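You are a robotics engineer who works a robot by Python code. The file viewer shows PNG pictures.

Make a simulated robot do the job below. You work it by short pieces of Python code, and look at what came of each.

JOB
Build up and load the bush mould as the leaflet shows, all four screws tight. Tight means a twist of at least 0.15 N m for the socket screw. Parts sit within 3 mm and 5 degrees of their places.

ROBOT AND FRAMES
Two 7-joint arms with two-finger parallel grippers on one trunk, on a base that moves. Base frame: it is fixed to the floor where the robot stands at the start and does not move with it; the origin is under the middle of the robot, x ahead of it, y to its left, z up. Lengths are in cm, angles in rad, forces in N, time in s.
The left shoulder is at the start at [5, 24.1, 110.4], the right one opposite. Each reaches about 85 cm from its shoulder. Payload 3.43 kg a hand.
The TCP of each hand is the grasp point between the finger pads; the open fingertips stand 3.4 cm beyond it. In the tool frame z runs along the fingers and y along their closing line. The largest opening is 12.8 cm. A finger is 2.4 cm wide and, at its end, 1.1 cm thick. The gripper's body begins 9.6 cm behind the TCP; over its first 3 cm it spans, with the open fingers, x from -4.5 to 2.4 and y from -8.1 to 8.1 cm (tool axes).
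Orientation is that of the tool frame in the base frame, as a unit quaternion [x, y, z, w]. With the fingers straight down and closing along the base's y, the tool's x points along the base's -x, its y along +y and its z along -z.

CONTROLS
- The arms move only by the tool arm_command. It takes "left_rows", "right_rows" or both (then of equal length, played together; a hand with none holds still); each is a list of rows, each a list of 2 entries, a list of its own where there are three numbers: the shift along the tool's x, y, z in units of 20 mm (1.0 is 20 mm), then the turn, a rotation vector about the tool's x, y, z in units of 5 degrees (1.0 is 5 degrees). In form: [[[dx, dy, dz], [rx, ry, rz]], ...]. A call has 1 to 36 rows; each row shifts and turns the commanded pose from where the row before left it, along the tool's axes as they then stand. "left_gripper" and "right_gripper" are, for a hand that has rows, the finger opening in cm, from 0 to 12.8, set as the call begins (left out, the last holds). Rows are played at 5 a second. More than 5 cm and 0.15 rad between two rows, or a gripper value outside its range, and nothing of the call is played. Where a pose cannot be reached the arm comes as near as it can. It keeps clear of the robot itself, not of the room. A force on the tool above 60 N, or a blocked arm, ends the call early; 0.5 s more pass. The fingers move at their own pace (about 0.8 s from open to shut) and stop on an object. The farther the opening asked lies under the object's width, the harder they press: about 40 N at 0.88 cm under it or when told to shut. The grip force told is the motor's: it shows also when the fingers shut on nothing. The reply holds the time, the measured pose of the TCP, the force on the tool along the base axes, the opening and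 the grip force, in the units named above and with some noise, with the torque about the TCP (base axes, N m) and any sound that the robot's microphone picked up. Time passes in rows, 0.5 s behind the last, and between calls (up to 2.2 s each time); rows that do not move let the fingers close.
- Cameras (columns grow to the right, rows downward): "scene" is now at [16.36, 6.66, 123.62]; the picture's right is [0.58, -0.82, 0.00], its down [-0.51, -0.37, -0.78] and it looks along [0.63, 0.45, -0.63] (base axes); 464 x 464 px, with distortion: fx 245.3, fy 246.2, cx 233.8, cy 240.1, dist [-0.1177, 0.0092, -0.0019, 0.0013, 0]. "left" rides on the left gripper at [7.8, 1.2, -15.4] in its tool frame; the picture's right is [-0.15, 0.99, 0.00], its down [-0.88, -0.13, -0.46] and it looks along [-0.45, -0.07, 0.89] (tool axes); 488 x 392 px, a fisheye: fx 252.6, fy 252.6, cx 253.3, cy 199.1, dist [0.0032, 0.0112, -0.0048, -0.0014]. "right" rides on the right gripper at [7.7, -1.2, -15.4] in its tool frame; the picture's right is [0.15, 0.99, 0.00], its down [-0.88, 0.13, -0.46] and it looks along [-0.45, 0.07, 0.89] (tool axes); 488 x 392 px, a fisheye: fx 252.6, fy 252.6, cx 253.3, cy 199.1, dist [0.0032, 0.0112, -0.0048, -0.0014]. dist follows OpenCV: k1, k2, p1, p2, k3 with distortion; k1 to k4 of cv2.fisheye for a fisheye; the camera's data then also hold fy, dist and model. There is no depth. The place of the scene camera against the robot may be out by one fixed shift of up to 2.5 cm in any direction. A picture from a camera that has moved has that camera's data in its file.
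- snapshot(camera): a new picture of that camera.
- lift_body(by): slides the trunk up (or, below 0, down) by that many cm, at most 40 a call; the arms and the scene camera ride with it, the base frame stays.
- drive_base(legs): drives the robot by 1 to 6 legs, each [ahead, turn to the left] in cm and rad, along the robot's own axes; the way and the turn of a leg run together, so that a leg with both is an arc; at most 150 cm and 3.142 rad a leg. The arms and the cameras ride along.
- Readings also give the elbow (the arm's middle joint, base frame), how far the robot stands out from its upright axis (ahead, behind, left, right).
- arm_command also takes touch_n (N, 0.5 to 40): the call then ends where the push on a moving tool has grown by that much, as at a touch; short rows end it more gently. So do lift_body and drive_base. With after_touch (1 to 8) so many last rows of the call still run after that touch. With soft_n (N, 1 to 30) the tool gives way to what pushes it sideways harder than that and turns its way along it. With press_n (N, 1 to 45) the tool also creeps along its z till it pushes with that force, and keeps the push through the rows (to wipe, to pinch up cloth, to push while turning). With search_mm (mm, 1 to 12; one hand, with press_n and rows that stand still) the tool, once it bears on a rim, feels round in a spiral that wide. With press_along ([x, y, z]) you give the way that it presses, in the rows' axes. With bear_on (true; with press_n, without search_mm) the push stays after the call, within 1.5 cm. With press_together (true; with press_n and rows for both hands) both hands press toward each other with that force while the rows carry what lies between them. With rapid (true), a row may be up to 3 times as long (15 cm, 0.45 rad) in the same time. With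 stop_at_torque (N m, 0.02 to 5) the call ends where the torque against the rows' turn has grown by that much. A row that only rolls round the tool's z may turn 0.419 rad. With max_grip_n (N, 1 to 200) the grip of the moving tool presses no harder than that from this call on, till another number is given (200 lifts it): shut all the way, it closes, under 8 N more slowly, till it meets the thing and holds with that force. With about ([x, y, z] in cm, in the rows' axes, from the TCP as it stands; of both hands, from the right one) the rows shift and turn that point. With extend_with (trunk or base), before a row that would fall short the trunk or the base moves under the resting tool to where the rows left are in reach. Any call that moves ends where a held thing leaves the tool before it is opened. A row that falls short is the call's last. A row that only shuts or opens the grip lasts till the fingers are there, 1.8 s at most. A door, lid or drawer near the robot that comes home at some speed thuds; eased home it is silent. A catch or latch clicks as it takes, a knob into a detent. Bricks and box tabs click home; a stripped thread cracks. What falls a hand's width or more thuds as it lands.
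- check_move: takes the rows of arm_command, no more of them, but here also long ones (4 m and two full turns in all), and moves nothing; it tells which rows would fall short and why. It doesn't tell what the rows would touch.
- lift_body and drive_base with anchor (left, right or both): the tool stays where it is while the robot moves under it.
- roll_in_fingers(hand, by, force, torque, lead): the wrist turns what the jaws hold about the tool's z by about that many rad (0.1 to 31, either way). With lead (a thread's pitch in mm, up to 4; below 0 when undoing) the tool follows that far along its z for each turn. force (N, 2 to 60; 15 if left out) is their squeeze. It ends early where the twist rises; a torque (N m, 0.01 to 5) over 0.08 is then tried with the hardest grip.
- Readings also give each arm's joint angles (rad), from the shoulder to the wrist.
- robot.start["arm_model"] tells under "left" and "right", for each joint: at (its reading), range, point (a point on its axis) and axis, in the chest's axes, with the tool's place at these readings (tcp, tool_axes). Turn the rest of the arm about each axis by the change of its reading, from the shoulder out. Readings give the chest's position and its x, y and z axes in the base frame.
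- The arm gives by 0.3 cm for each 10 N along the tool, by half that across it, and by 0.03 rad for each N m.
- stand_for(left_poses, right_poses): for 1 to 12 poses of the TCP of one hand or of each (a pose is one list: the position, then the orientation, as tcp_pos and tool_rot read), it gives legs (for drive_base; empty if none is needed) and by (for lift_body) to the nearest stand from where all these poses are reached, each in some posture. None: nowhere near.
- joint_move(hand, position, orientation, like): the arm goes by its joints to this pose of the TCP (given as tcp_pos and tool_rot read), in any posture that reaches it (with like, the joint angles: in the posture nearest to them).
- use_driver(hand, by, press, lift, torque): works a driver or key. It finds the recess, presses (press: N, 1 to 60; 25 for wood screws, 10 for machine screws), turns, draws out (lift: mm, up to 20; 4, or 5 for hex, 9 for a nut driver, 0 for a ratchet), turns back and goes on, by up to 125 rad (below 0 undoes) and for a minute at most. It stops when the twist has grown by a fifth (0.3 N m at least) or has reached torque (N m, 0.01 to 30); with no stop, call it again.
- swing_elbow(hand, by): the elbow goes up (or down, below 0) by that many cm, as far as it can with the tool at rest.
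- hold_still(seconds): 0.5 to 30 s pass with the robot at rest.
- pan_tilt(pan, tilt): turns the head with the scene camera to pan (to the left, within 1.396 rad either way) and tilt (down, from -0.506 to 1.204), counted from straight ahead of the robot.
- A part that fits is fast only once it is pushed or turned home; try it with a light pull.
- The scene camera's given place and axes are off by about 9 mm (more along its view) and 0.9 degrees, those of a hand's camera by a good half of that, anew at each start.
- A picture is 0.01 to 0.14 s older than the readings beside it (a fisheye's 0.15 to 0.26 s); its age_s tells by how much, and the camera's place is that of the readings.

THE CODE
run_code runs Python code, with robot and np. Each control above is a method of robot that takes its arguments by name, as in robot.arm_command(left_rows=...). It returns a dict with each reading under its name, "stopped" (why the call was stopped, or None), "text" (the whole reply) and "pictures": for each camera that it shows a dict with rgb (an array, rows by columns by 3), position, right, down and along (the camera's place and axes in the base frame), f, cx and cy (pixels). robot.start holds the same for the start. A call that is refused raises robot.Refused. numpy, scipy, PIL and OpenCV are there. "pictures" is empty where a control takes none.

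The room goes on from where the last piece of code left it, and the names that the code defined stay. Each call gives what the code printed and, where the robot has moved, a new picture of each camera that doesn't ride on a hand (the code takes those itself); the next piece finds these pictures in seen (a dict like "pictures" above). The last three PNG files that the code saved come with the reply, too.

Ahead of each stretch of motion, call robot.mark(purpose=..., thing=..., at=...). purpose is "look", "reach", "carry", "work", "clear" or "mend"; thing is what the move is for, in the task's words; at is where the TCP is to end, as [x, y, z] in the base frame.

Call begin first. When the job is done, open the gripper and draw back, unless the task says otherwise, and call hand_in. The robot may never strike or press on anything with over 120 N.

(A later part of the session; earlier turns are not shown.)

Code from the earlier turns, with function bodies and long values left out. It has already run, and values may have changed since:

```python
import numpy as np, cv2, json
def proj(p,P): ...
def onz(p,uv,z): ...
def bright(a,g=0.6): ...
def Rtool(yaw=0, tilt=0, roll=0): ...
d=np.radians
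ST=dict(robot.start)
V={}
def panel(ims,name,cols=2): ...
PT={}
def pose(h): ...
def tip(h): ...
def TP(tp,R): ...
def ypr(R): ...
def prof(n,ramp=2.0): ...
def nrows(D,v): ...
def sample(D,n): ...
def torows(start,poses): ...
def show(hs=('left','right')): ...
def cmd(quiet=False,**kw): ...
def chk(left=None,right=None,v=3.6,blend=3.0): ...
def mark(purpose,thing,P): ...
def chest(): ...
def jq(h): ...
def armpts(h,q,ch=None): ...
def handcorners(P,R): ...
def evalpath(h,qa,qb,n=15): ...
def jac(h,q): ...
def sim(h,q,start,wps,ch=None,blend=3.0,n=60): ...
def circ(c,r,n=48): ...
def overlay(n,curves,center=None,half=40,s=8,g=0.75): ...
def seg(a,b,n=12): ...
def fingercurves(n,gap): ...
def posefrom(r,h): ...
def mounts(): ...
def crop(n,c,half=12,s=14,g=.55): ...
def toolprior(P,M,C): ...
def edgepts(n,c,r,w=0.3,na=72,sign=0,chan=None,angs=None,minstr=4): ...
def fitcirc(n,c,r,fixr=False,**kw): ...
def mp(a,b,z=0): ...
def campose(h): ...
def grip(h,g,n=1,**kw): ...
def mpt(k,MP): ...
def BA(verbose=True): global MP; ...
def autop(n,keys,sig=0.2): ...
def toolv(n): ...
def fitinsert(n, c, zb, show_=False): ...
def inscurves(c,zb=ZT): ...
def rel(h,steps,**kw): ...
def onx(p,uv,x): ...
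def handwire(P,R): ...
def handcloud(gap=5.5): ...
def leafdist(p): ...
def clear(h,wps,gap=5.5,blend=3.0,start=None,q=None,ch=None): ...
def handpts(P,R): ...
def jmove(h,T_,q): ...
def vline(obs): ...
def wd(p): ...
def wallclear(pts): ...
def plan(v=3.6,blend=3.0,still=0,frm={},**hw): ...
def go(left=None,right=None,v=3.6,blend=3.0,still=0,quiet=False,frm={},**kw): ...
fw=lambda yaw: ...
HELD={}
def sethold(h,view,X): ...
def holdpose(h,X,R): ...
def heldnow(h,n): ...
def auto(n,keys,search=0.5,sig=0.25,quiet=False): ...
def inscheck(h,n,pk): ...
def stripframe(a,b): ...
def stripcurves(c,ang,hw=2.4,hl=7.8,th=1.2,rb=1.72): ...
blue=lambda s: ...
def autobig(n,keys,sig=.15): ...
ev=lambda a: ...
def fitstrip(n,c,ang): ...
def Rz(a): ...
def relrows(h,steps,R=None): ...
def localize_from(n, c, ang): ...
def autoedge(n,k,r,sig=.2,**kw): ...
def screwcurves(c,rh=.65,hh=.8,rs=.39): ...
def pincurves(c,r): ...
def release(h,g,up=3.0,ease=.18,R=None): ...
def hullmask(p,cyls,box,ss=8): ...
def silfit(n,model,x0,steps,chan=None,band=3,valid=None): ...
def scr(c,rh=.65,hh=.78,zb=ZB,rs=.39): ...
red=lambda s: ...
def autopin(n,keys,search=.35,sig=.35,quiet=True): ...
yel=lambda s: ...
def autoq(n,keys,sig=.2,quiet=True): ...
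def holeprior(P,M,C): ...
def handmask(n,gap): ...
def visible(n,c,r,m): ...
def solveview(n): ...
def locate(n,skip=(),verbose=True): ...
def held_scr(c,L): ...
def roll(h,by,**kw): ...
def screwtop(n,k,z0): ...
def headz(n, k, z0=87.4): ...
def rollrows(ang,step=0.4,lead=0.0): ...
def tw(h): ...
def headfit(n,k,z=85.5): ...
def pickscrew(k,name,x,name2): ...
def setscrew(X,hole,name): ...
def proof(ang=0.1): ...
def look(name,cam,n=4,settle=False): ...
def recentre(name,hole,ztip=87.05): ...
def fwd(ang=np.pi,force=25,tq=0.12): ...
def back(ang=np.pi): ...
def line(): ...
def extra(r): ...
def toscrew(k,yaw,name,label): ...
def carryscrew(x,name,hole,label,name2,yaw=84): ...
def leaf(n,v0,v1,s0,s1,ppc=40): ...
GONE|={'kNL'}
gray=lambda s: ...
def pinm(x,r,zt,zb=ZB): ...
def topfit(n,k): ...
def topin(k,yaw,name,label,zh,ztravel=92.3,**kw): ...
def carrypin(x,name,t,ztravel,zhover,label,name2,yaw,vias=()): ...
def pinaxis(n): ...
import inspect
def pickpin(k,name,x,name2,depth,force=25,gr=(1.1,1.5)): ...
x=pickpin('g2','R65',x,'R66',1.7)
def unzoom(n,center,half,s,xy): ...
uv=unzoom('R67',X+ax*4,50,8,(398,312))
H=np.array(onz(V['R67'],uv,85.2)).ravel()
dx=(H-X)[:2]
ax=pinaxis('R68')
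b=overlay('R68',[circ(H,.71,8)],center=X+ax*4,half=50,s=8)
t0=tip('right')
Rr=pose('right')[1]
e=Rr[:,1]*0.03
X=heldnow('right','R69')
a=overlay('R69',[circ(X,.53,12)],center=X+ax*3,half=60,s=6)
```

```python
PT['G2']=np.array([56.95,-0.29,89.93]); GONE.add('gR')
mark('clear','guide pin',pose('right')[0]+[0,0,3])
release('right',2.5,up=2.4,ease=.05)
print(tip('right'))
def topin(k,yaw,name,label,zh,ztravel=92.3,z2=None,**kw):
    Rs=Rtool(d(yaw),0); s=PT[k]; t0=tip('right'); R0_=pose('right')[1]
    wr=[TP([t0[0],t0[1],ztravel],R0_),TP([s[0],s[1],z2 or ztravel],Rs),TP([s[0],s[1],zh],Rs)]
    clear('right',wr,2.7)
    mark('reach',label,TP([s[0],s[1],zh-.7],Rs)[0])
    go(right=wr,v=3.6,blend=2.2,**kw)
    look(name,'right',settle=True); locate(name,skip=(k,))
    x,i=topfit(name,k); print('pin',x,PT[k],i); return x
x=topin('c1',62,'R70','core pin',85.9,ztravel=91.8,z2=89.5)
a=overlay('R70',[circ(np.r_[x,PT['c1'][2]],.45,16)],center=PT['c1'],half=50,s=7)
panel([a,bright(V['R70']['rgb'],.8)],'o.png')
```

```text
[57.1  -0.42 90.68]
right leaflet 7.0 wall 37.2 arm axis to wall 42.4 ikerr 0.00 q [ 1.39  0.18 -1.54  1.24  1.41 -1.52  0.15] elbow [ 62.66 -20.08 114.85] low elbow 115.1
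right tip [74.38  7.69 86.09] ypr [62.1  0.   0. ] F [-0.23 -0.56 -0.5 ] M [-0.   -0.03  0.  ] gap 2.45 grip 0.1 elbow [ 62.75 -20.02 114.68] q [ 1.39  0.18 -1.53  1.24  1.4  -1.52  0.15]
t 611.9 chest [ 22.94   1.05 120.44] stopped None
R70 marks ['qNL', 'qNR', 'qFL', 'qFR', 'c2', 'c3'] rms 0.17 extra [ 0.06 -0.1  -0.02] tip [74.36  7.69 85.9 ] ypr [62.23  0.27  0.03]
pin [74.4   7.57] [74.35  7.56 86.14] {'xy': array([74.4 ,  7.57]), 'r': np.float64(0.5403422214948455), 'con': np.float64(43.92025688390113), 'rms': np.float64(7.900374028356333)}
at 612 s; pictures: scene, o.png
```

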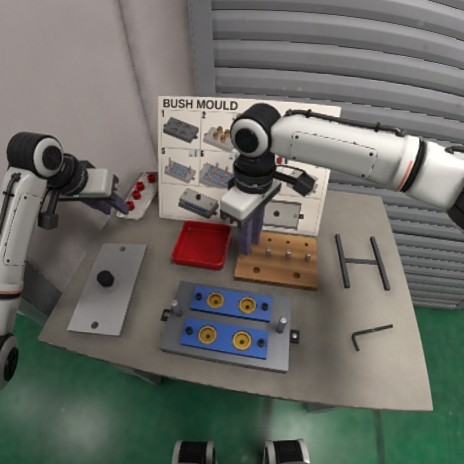

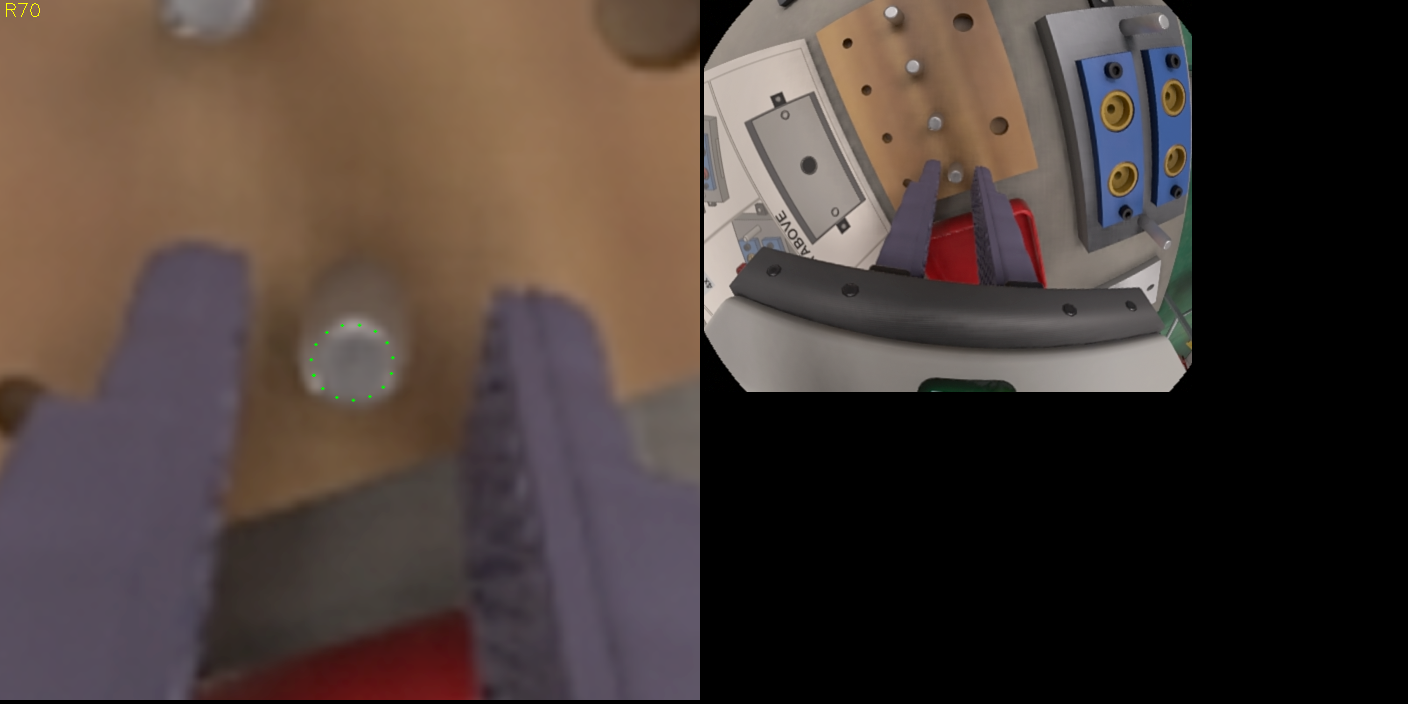

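```python
x=np.array([74.37,7.565])
x=pickpin('c1','R70',x,'R71',1.05,force=22,gr=(.8,1.35))
HELD['right'][1]=-0.03
print({k:PT[k] for k in PT if k[0]=='h'})
X=carrypin(x,'R71',PT['hNL'],92.0,90.5,'core pin','R72',62)
ax=pinaxis('R72')
a=overlay('R72',[circ(PT['hNL'],.4),circ(X,.5),circ(X+ax*2.37,.56)],center=X+ax*3,half=50,s=8)
b=overlay('R72',[circ(PT['hNL'],.4,8)],center=X+ax*3,half=50,s=8)
panel([a,b],'o.png')
```

```text
right tip [74.33  7.71 85.24] ypr [62.1   0.09 -0.24] F [ 0.63 -0.04 -0.5 ] M [-0.02  0.01 -0.03] gap 1.09 grip 21.3 elbow [ 62.4  -20.04 114.54] q [ 1.38  0.18 -1.54  1.24  1.39 -1.5   0.15]
t 614.8 chest [ 22.95   1.05 120.44] stopped None
R71 marks ['qFL', 'qFR', 'c2', 'c3'] rms 0.12 extra [-0.07 -0.03 -0.02] tip [74.31  7.65 85.08] ypr [62.2   0.28 -0.07]
held at [ 0.04 -0.1   2.34]
{'h1': array([  2.39,  -5.28, -10.88]), 'h2': array([  2.41,  -2.88, -10.9 ]), 'h3': array([  2.41,   2.89, -10.9 ]), 'h4': array([  2.39,   5.28, -10.89]), 'hNL': array([53.56, 12.41, 85.42]), 'hNR': array([53.55,  6.22, 85.44]), 'hFL': array([60.38, 12.38, 85.43]), 'hFR': array([60.37,  6.17, 85.43])}
right leaflet 7.3 wall 32.5 arm axis to wall 37.6 ikerr 0.00 q [ 1.39  0.06 -1.54  1.82  1.4  -1.63  0.85] elbow [ 62.2  -16.38 114.99] low elbow 114.6
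right tip [53.44 12.47 89.68] ypr [62.1   0.09 -0.08] F [-0.63  0.04 -0.6 ] M [-0.01  0.04 -0.03] gap 1.09 grip 21.2 elbow [ 62.31 -16.34 115.21] q [ 1.4   0.06 -1.54  1.83  1.41 -1.63  0.85]
t 617.7 chest [ 22.95   1.05 120.42] stopped None
R72 marks ['qNR', 'qFL', 'qFR'] rms 0.04 extra [ 0.05  0.07 -0.05] tip [53.5  12.54 89.55] ypr [62.21  0.22  0.09]
top [53.5  12.49 90.62] hole [53.56 12.41 85.42] corr [ 0.06 -0.07]
at 618 s; pictures: scene, o.png
```

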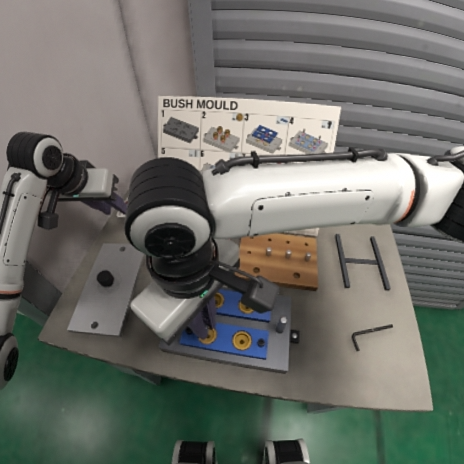

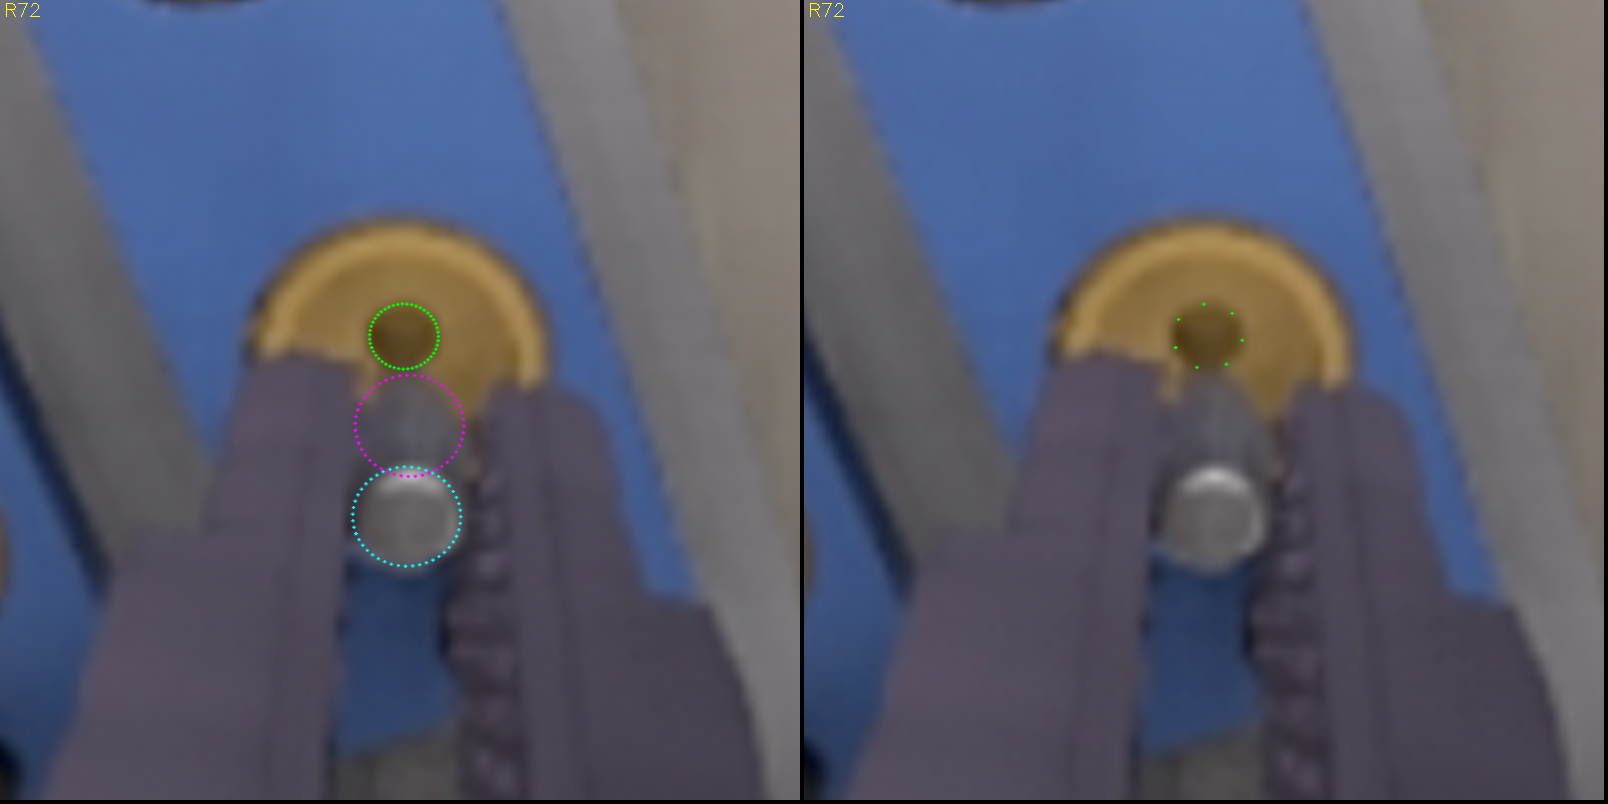

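```python
def nearer(X,t,dz,name,skip=(),half=40):
    dx=(t-X)[:2]
    rel('right',[[dx[0]*.6,dx[1]*.6,dz*.35],[dx[0]*.4,dx[1]*.4,dz*.4],[0,0,dz*.25]],quiet=True)
    look(name,'right',settle=True); locate(name,skip=skip); X=heldnow('right',name); ax=pinaxis(name); print(X,'corr',(t-X)[:2])
    a=overlay(name,[circ(t,.4),circ(X,.5),circ(X+ax*2.37,.56),circ(X+ax*3.3,.37,24)],center=X+ax*3,half=half,s=8)
    b=overlay(name,[circ(t,.4,8)],center=X+ax*3,half=half,s=8)
    panel([a,b],'o.png'); return X
X=nearer(X,PT['hNL'],-1.1,'R73')
```

```text
R73 marks ['qNR', 'qFL', 'qFR'] rms 0.04 extra [-0.04  0.04  0.03] tip [53.52 12.43 88.47] ypr [62.26  0.25  0.14]
[53.53 12.38 89.54] corr [0.04 0.03]
at 620 s; pictures: scene, o.png
```

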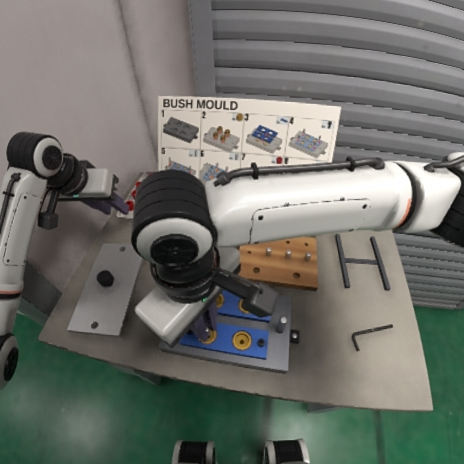

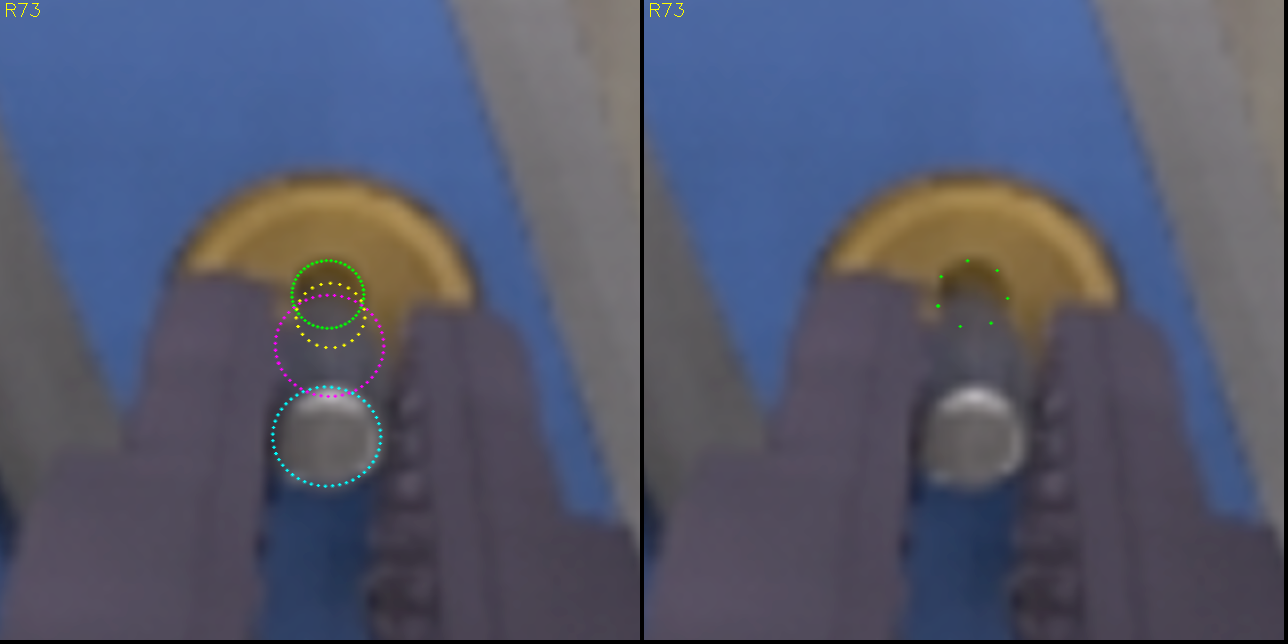

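```python
def seatpin(X,t,name,ztop=87.8,tn=6,skip=()):
    dx=(t-X)[:2]*.7; dz=ztop-.45-X[2]; n=int(np.ceil(-dz/.3)); t0=tip('right')
    r=rel('right',[[dx[0],dx[1],dz/n]]+[[0,0,dz/n]]*(n-1),touch_n=tn)
    look(name,'right',settle=True); locate(name,skip=skip); X=heldnow('right',name); print('moved',tip('right')-t0,'top',X); show(['right'])
    return X
X=seatpin(X,PT['hNL'],'R74')
a=overlay('R74',[circ(X,.5,12)],center=X+ax*1.5,half=50,s=7)
panel([a],'o.png',1)
```

```text
right tip [53.51 12.32 86.41] ypr [62.1   0.09 -0.08] F [ 0.63 -0.58 -0.2 ] M [-0.01  0.    0.  ] gap 1.09 grip 20.8 elbow [ 61.87 -16.35 113.63] q [ 1.35  0.07 -1.6   1.8   1.34 -1.58  0.83]
t 621.6 chest [ 22.94   1.05 120.42] stopped None
R74 marks ['qNR', 'qFL', 'qFR', 'c2'] rms 0.05 extra [ 0.02 -0.03 -0.02] tip [53.59 12.46 86.25] ypr [62.28  0.23  0.08]
moved [ 0.03  0.01 -2.1 ] top [53.6  12.4  87.31]
right tip [53.51 12.32 86.42] ypr [62.1   0.09 -0.08] F [ 0.82  0.42 -0.5 ] M [-0.02  0.04  0.  ] gap 1.09 grip 20.7 elbow [ 61.87 -16.35 113.63] q [ 1.35  0.07 -1.59  1.81  1.34 -1.58  0.83]
t 622.1 chest [ 22.94   1.05 120.42] stopped None
at 622 s; pictures: scene, o.png
```

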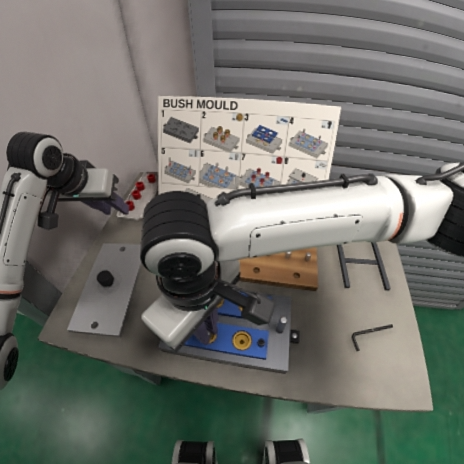

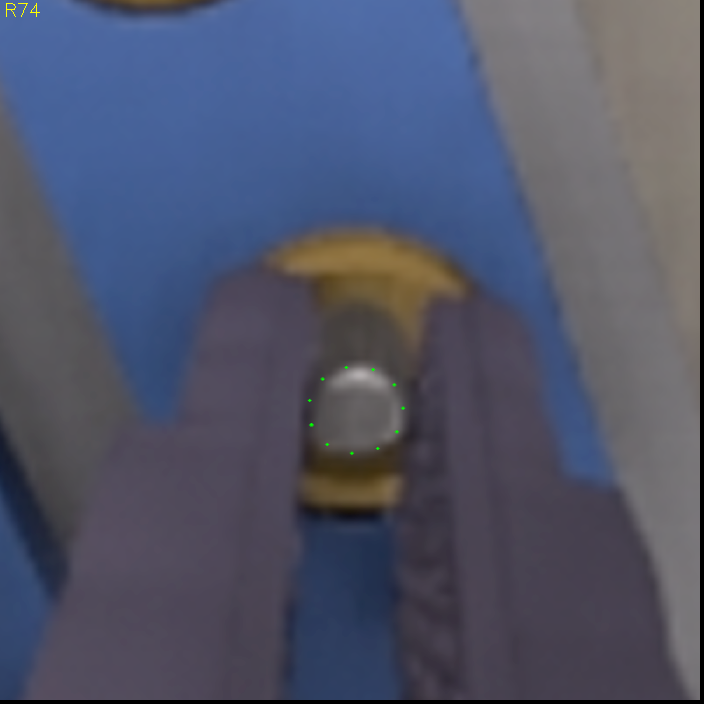

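```python
ims=[]
ims.append(overlay('R74',[circ(PT['hNL'],.56,24),circ(X,.5,12),circ(np.r_[PT['hNL'][:2],86.37],1.27,24)],center=X+ax*1.2,half=30,s=10,g=.6))
ims.append(overlay('R72',[circ(PT['hNL'],.4,8)],center=heldnow('right','R72')+ax*2,half=30,s=10,g=.55))
ims.append(overlay('R74',[circ(np.r_[PT['c2'][:2],83.75],.56,10)],center=PT['c2']-[0,0,1.2],half=20,s=15,g=.7))
ims.append(overlay('R73',[circ(np.r_[PT['c3'][:2],83.75],.56,10)],center=PT['c3']-[0,0,1.2],half=20,s=15,g=.7))
look('S12','scene',8)
ims.append(overlay('S12',[circ(np.r_[PT['c3'][:2],83.75],.56,4)],center=PT['c3']-[0,0,1.2],half=30,s=10,g=.7))
ims.append(bright(V['R74']['rgb'],.7))
panel(ims,'o.png',3)
print(list(V.keys()))
```

```text
['S0', 'R0', 'L0', 'S1', 'R1', 'L1', 'S2', 'R2', 'L2', 'S3', 'RT', 'LT', 'R3', 'R4', 'R5', 'R6', 'R7', 'L3', 'S4', 'R8', 'L4', 'L5', 'R9', 'R10', 'L6', 'R11', 'L7', 'R12', 'S5', 'L8', 'R13', 'R14', 'R15', 'R16', 'S6', 'R17', 'R18', 'R19', 'R20', 'R21', 'R22', 'R23', 'R24', 'S7', 'R25', 'R26', 'S8', 'L9', 'R27', 'R28', 'S9', 'R29', 'S10', 'R30', 'R31', 'R32', 'R33', 'R34', 'S11', 'R35', 'R36', 'R37', 'R38', 'R39', 'R40', 'L10', 'R41', 'R42', 'R43', 'R44', 'R45', 'R46', 'R47', 'R48', 'R49', 'R50', 'R51', 'R52', 'R53', 'R54', 'R55', 'R56', 'R57', 'R58', 'R59', 'R60', 'R61', 'R62', 'R63', 'R64', 'R65', 'R66', 'R67', 'R68', 'R69', 'R70', 'R71', 'R72', 'R73', 'R74', 'S12']
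at 622 s; pictures: o.png
```

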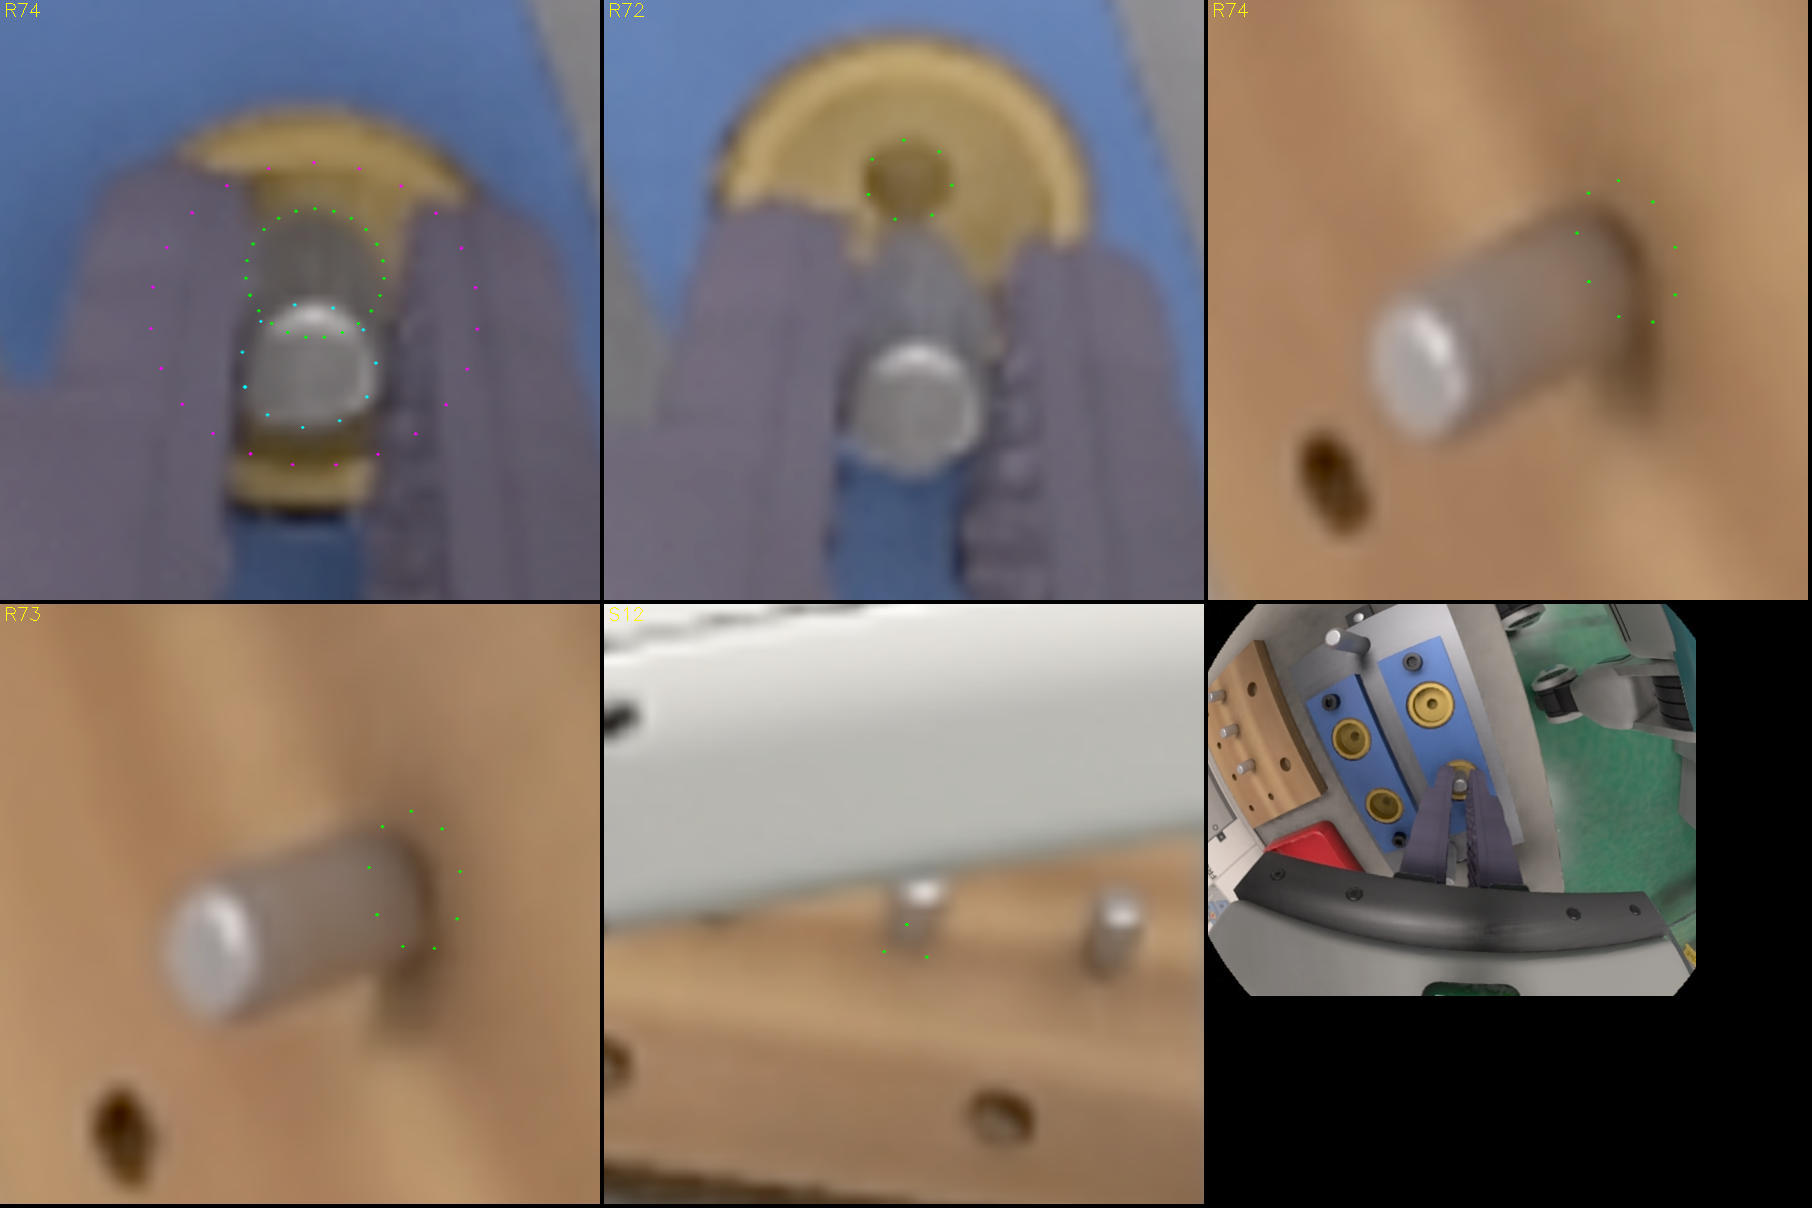

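```python
t0=tip('right')
r=rel('right',[[0,0,-.1]]*6,touch_n=4)
look('R75','right',settle=True); locate('R75'); X=heldnow('right','R75'); print('moved',tip('right')-t0,'top',X); show(['right'])
ims=[overlay(n,[circ(PT['hNL'],.56,24),circ(heldnow('right',n),.5,12),circ(np.r_[PT['hNL'][:2],86.37],1.27,24)],center=heldnow('right',n)+ax*1.2,half=30,s=10,g=.6) for n in ('R74','R75')]
panel(ims,'o.png')
```

```text
right tip [53.67 12.35 86.26] ypr [62.1   0.09 -0.08] F [ 0.5  -0.63 -0.1 ] M [0.04 0.01 0.02] gap 1.09 grip 20.3 elbow [ 61.88 -16.15 113.01] q [ 1.35  0.07 -1.6   1.8   1.34 -1.58  0.83]
t 623.5 chest [ 22.94   1.04 120.41] stopped stopped in row 5 (right hand): the force on the tool changed by as much as was asked; the commanded pose now lies on the row's line, as far along as the tool got
   >> stopped in row 5 (right hand): the force on the tool changed by as much as was asked; the commanded pose now lies on the row's line, as far along as the tool got
R75 marks ['qNR', 'qFL', 'qFR', 'c3'] rms 0.07 extra [ 0.01  0.02 -0.05] tip [53.6  12.46 86.14] ypr [62.21  0.34  0.01]
moved [ 0.17  0.04 -0.16] top [53.61 12.41 87.21]
right tip [53.68 12.36 86.26] ypr [62.1   0.09 -0.08] F [ 0.47  0.35 -0.8 ] M [-0.02  0.03  0.01] gap 1.09 grip 20.3 elbow [ 61.88 -16.15 113.01] q [ 1.34  0.07 -1.6   1.81  1.34 -1.58  0.83]
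t 624.1 chest [ 22.94   1.05 120.42] stopped None
at 624 s; pictures: scene, o.png
```

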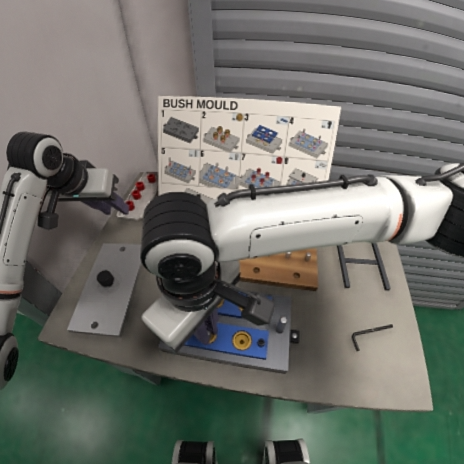

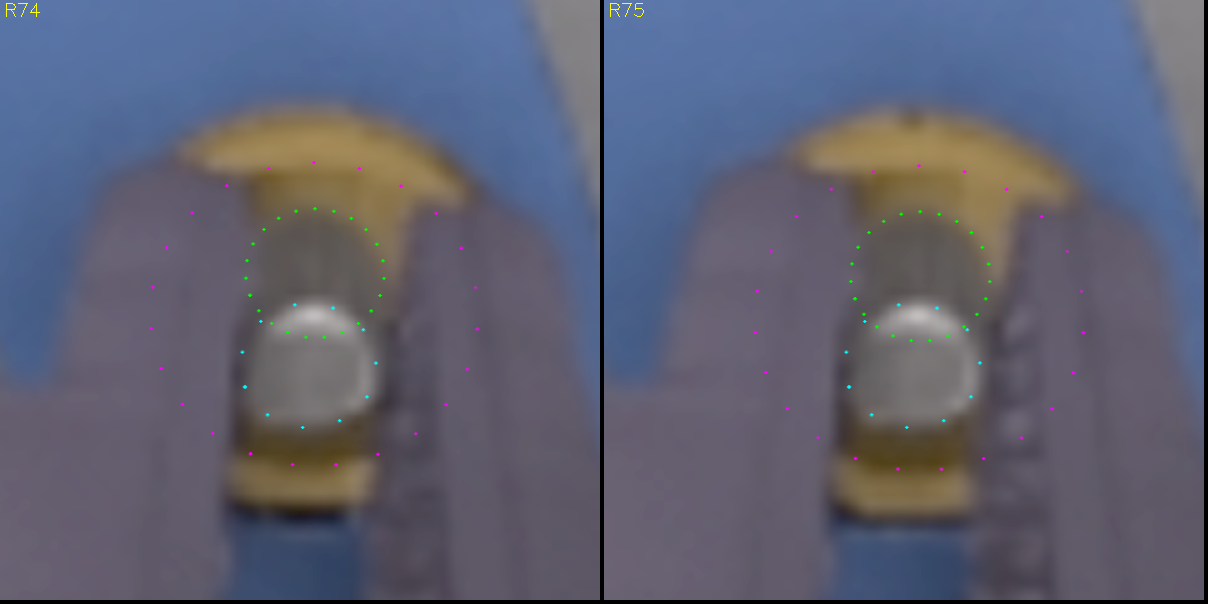

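```python
GONE.add('qNL')
mark('clear','core pin',pose('right')[0]+[0,0,2.5])
release('right',2.3,up=2.0,ease=.2)
print(tip('right'))
x=topin('c2',62,'R76','core pin',86.2,ztravel=89.6,z2=89.0)
a=overlay('R76',[circ(np.r_[x,PT['c2'][2]],.45,16)],center=PT['c2'],half=30,s=10)
b=overlay('R76',[circ([53.56,12.41,87.2],.5,12),circ(PT['hNL'],.56,12)],center=[53.56,12.41,86.5],half=20,s=15)
panel([a,b,bright(V['R76']['rgb'],.8)],'o.png',3)
```

```text
[53.49 12.34 88.34]
right leaflet 7.1 wall 32.6 arm axis to wall 37.8 ikerr 0.00 q [ 1.39  0.32 -1.53  1.38  1.4  -1.52  0.15] elbow [ 62.57 -24.45 114.99] low elbow 114.4
right tip [74.44  3.02 86.33] ypr [61.78 -0.25  0.07] F [ 0.63 -0.58 -0.2 ] M [ 0.01 -0.03  0.  ] gap 2.27 grip 0.1 elbow [ 62.58 -24.57 114.85] q [ 1.38  0.32 -1.51  1.37  1.4  -1.54  0.15]
t 627.8 chest [ 22.89   1.01 120.33] stopped None
R76 marks ['qNR', 'qFL', 'qFR', 'c3', 'c4'] rms 0.09 extra [ 0.04 -0.08  0.05] tip [74.46  3.07 86.21] ypr [61.87 -0.25  0.01]
pin [74.38  3.18] [74.34  3.17 86.13] {'xy': array([74.38,  3.18]), 'r': np.float64(0.5336186656109371), 'con': np.float64(52.296864451309574), 'rms': np.float64(9.230221772992508)}
at 628 s; pictures: scene, o.png
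```

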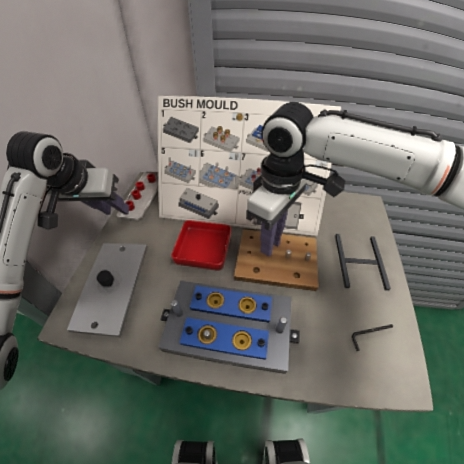

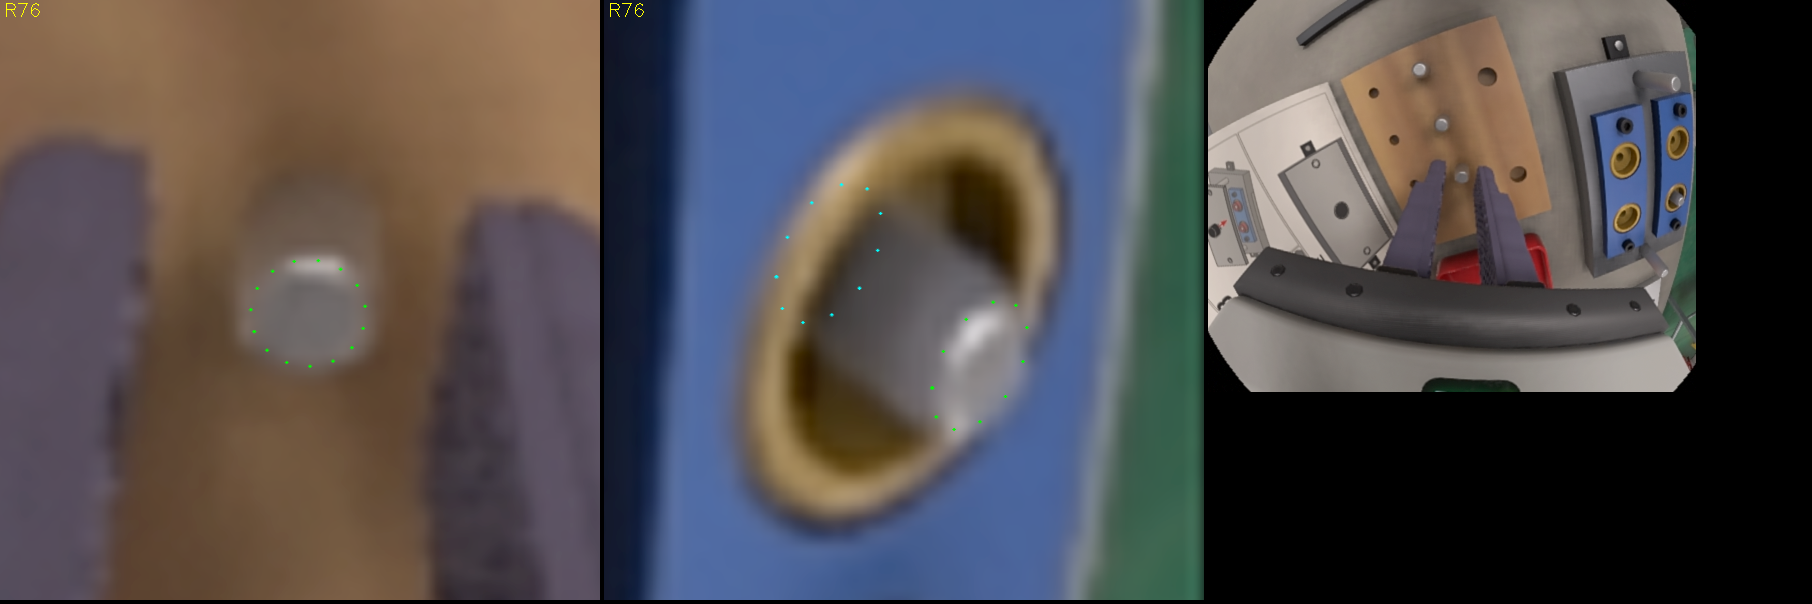

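```python
PT['CNL']=np.array([53.56,12.41,87.22])
x=np.array([74.355,3.175])
x=pickpin('c2','R76',x,'R77',0.85,force=22,gr=(.8,1.35))
HELD['right'][1]=-0.03
X=carrypin(x,'R77',PT['hNR'],91.8,90.0,'core pin','R78',62)
def showpin(name,t,half=40):
    X=heldnow('right',name); ax=pinaxis(name)
    a=overlay(name,[circ(t,.4),circ(X,.5),circ(X+ax*1.8,.56),circ(X+ax*3.3,.37,24)],center=X+ax*3,half=half,s=8)
    b=overlay(name,[circ(t,.4,8)],center=X+ax*3,half=half,s=8)
    panel([a,b],'o.png')
showpin('R78',PT['hNR'])
```

```text
right tip [74.25  3.17 85.36] ypr [61.78 -0.32 -0.02] F [0.04 0.63 1.1 ] M [-0.03 -0.04  0.  ] gap 1.08 grip 19.9 elbow [ 62.51 -23.94 114.45] q [ 1.37  0.31 -1.52  1.36  1.38 -1.52  0.15]
t 630.8 chest [ 22.88   1.01 120.33] stopped None
R77 marks ['qFL', 'qFR', 'c3', 'c4'] rms 0.12 extra [-0.05  0.    0.  ] tip [74.32  3.29 85.17] ypr [61.8  -0.35 -0.02]
held at [ 0.09 -0.08  2.45]
right leaflet 7.4 wall 38.5 arm axis to wall 43.5 ikerr 0.00 q [ 1.37  0.25 -1.54  2.02  1.39 -1.64  0.86] elbow [ 62.52 -22.22 114.37] low elbow 114.4
right tip [53.51  6.23 89.05] ypr [62.19 -0.56 -0.11] F [ 1.36 -0.12  0.3 ] M [ 0.01 -0.03  0.  ] gap 1.08 grip 20.9 elbow [ 62.43 -22.46 114.46] q [ 1.37  0.25 -1.54  2.02  1.4  -1.64  0.85]
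t 633.6 chest [ 23.06   0.94 120.47] stopped None
R78 marks ['qFR', 'c3'] rms 0.07 extra [ 0.09 -0.01  0.06] tip [53.54  6.3  89.02] ypr [62.19 -0.41  0.11]
top [53.53  6.21 89.98] hole [53.55  6.22 85.44] corr [0.01 0.01]
at 634 s; pictures: scene, o.png
```

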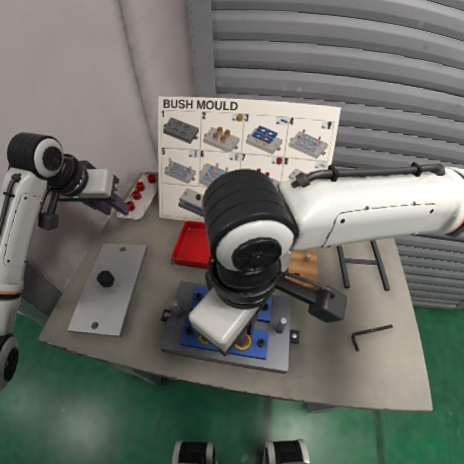

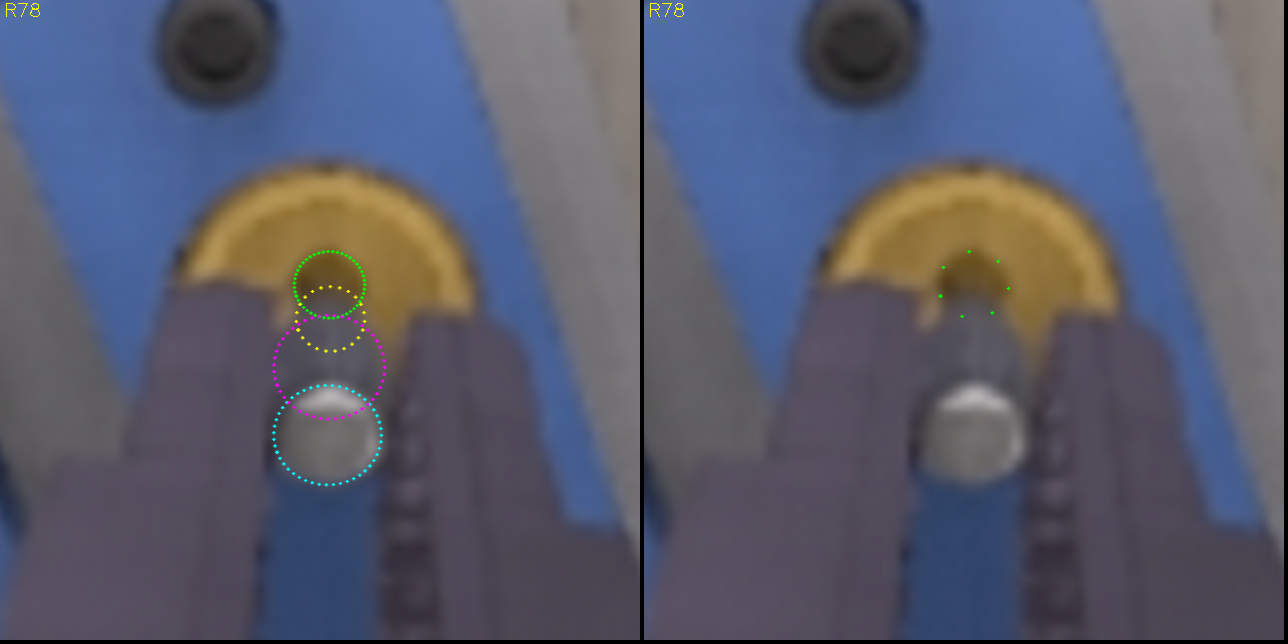

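```python
X=seatpin(X,PT['hNR'],'R79',ztop=87.1,tn=5)
a=overlay('R79',[circ(PT['hNR'],.56,24),circ(X,.5,12)],center=X+ax*1.2,half=30,s=10,g=.6)
panel([a],'o.png',1)
```

```text
right tip [53.56  6.21 86.46] ypr [62.19 -0.4  -0.1 ] F [0.76 0.02 0.6 ] M [-0.   -0.06  0.  ] gap 1.08 grip 20.8 elbow [ 62.61 -22.53 113.46] q [ 1.35  0.25 -1.6   2.    1.34 -1.59  0.84]
t 637.1 chest [ 22.89   0.92 120.21] stopped stopped in row 12 (right hand): the force on the tool changed by as much as was asked; the commanded pose now lies on the row's line, as far along as the tool got
   >> stopped in row 12 (right hand): the force on the tool changed by as much as was asked; the commanded pose now lies on the row's line, as far along as the tool got
R79 marks ['qFR', 'c3'] rms 0.07 extra [-0.02  0.03 -0.03] tip [53.58  6.32 86.23] ypr [62.17 -0.44  0.06]
moved [ 0.03 -0.02 -2.6 ] top [53.57  6.23 87.18]
right tip [53.56  6.21 86.46] ypr [62.19 -0.4  -0.1 ] F [-0.26 -0.65  0.1 ] M [-0.02 -0.05 -0.01] gap 1.08 grip 20.9 elbow [ 62.61 -22.53 113.46] q [ 1.35  0.25 -1.6   2.    1.34 -1.59  0.84]
t 637.6 chest [ 22.9    0.93 120.21] stopped None
at 638 s; pictures: scene, o.png
```

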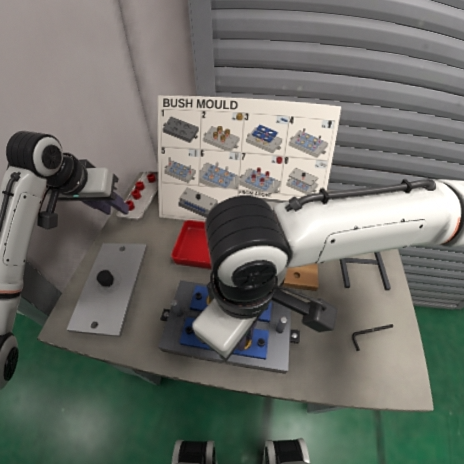

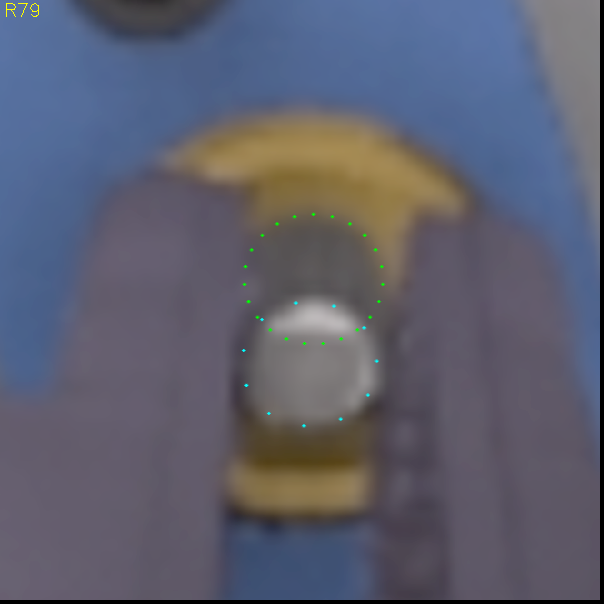

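```python
GONE.add('qNR'); PT['CNR']=np.array([53.55,6.22,87.2])
mark('clear','core pin',pose('right')[0]+[0,0,2.5])
release('right',2.3,up=2.0,ease=.15)
x=topin('c3',62,'R80','core pin',86.2,ztravel=89.6,z2=89.0)
a=overlay('R80',[circ(np.r_[x,PT['c3'][2]],.45,16)],center=PT['c3'],half=30,s=10)
b=overlay('R80',[circ(PT['CNR'],.5,12),circ(PT['CNL'],.5,12)],center=[53.56,9.3,86.5],half=50,s=6)
panel([a,b,bright(V['R80']['rgb'],.8)],'o.png',3)
```

```text
right leaflet 7.1 wall 38.7 arm axis to wall 43.8 ikerr 0.00 q [ 1.39  0.45 -1.53  1.49  1.41 -1.52  0.13] elbow [ 61.95 -28.57 115.03] low elbow 114.3
right tip [74.42 -1.34 86.2 ] ypr [61.86  0.08  0.09] F [ 1.33 -0.97  0.7 ] M [ 0.03 -0.01  0.  ] gap 2.28 grip 0.0 elbow [ 62.08 -28.76 114.78] q [ 1.37  0.46 -1.51  1.49  1.4  -1.53  0.13]
t 641.3 chest [ 23.05   0.92 120.38] stopped None
R80 marks ['qFL', 'qFR', 'c4'] rms 0.03 extra [ 0.01 -0.06  0.01] tip [74.35 -1.24 86.15] ypr [61.86  0.02  0.05]
pin [74.36 -1.2 ] [74.34 -1.22 86.11] {'xy': array([74.36, -1.2 ]), 'r': np.float64(0.5314382768968788), 'con': np.float64(59.28439036185444), 'rms': np.float64(10.117273778987604)}
at 642 s; pictures: scene, o.png
```

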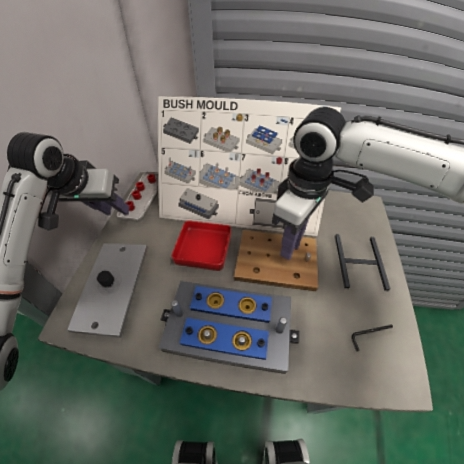

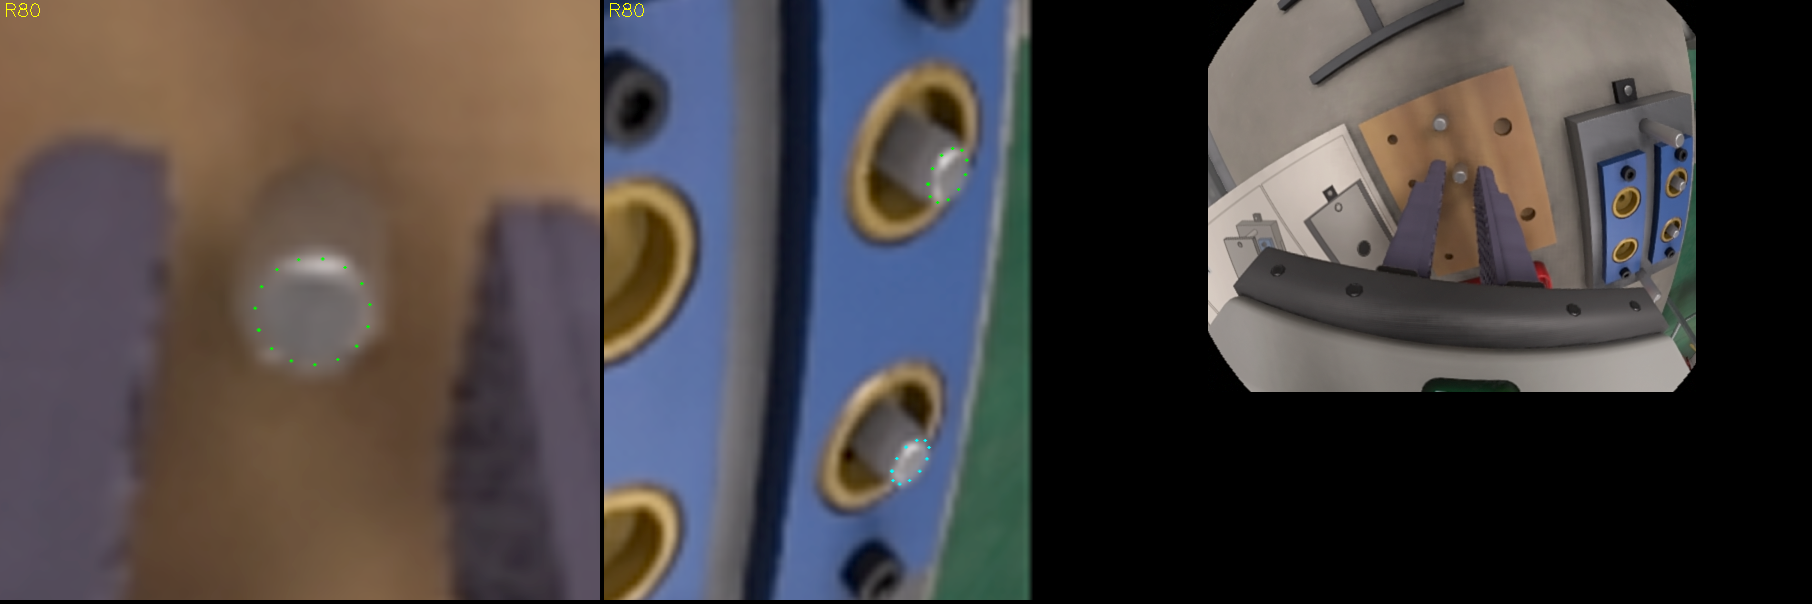

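```python
x=np.array([74.345,-1.21])
x=pickpin('c3','R80',x,'R81',0.85,force=22,gr=(.8,1.35))
HELD['right'][1]=-0.03
GONE.discard('qNL'); GONE.discard('qNR')
X=carrypin(x,'R81',PT['hFL'],91.8,90.0,'core pin','R82',62)
showpin('R82',PT['hFL'])
```

```text
right tip [74.4  -1.24 85.43] ypr [61.86  0.    0.  ] F [-0.52 -0.22  0.7 ] M [-0.01  0.02 -0.03] gap 1.04 grip 21.3 elbow [ 61.72 -28.36 114.41] q [ 1.36  0.45 -1.52  1.48  1.38 -1.51  0.13]
t 644.3 chest [ 23.04   0.92 120.38] stopped None
R81 marks ['qFL', 'qFR', 'c4'] rms 0.06 extra [ 0.07  0.02 -0.03] tip [74.41 -1.19 85.22] ypr [61.88 -0.03  0.07]
held at [0.04 0.05 2.5 ]
right leaflet 7.3 wall 32.4 arm axis to wall 37.6 ikerr 0.00 q [ 1.4   0.1  -1.52  1.63  1.4  -1.61  0.62] elbow [ 62.51 -17.56 115.21] low elbow 114.5
right tip [60.3  12.43 89.06] ypr [62.27  0.15  0.17] F [ 0.65  0.28 -0.8 ] M [ 0.01 -0.01  0.02] gap 1.04 grip 21.2 elbow [ 62.51 -17.65 115.37] q [ 1.41  0.1  -1.53  1.64  1.41 -1.6   0.62]
t 647.0 chest [ 23.04   0.92 120.37] stopped None
R82 marks ['qNL', 'qNR', 'qFR'] rms 0.05 extra [-0.03  0.05 -0.02] tip [60.31 12.52 89.14] ypr [62.3   0.21  0.25]
top [60.32 12.47 90.03] hole [60.38 12.38 85.43] corr [ 0.06 -0.09]
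at 647 s; pictures: scene, o.png
```

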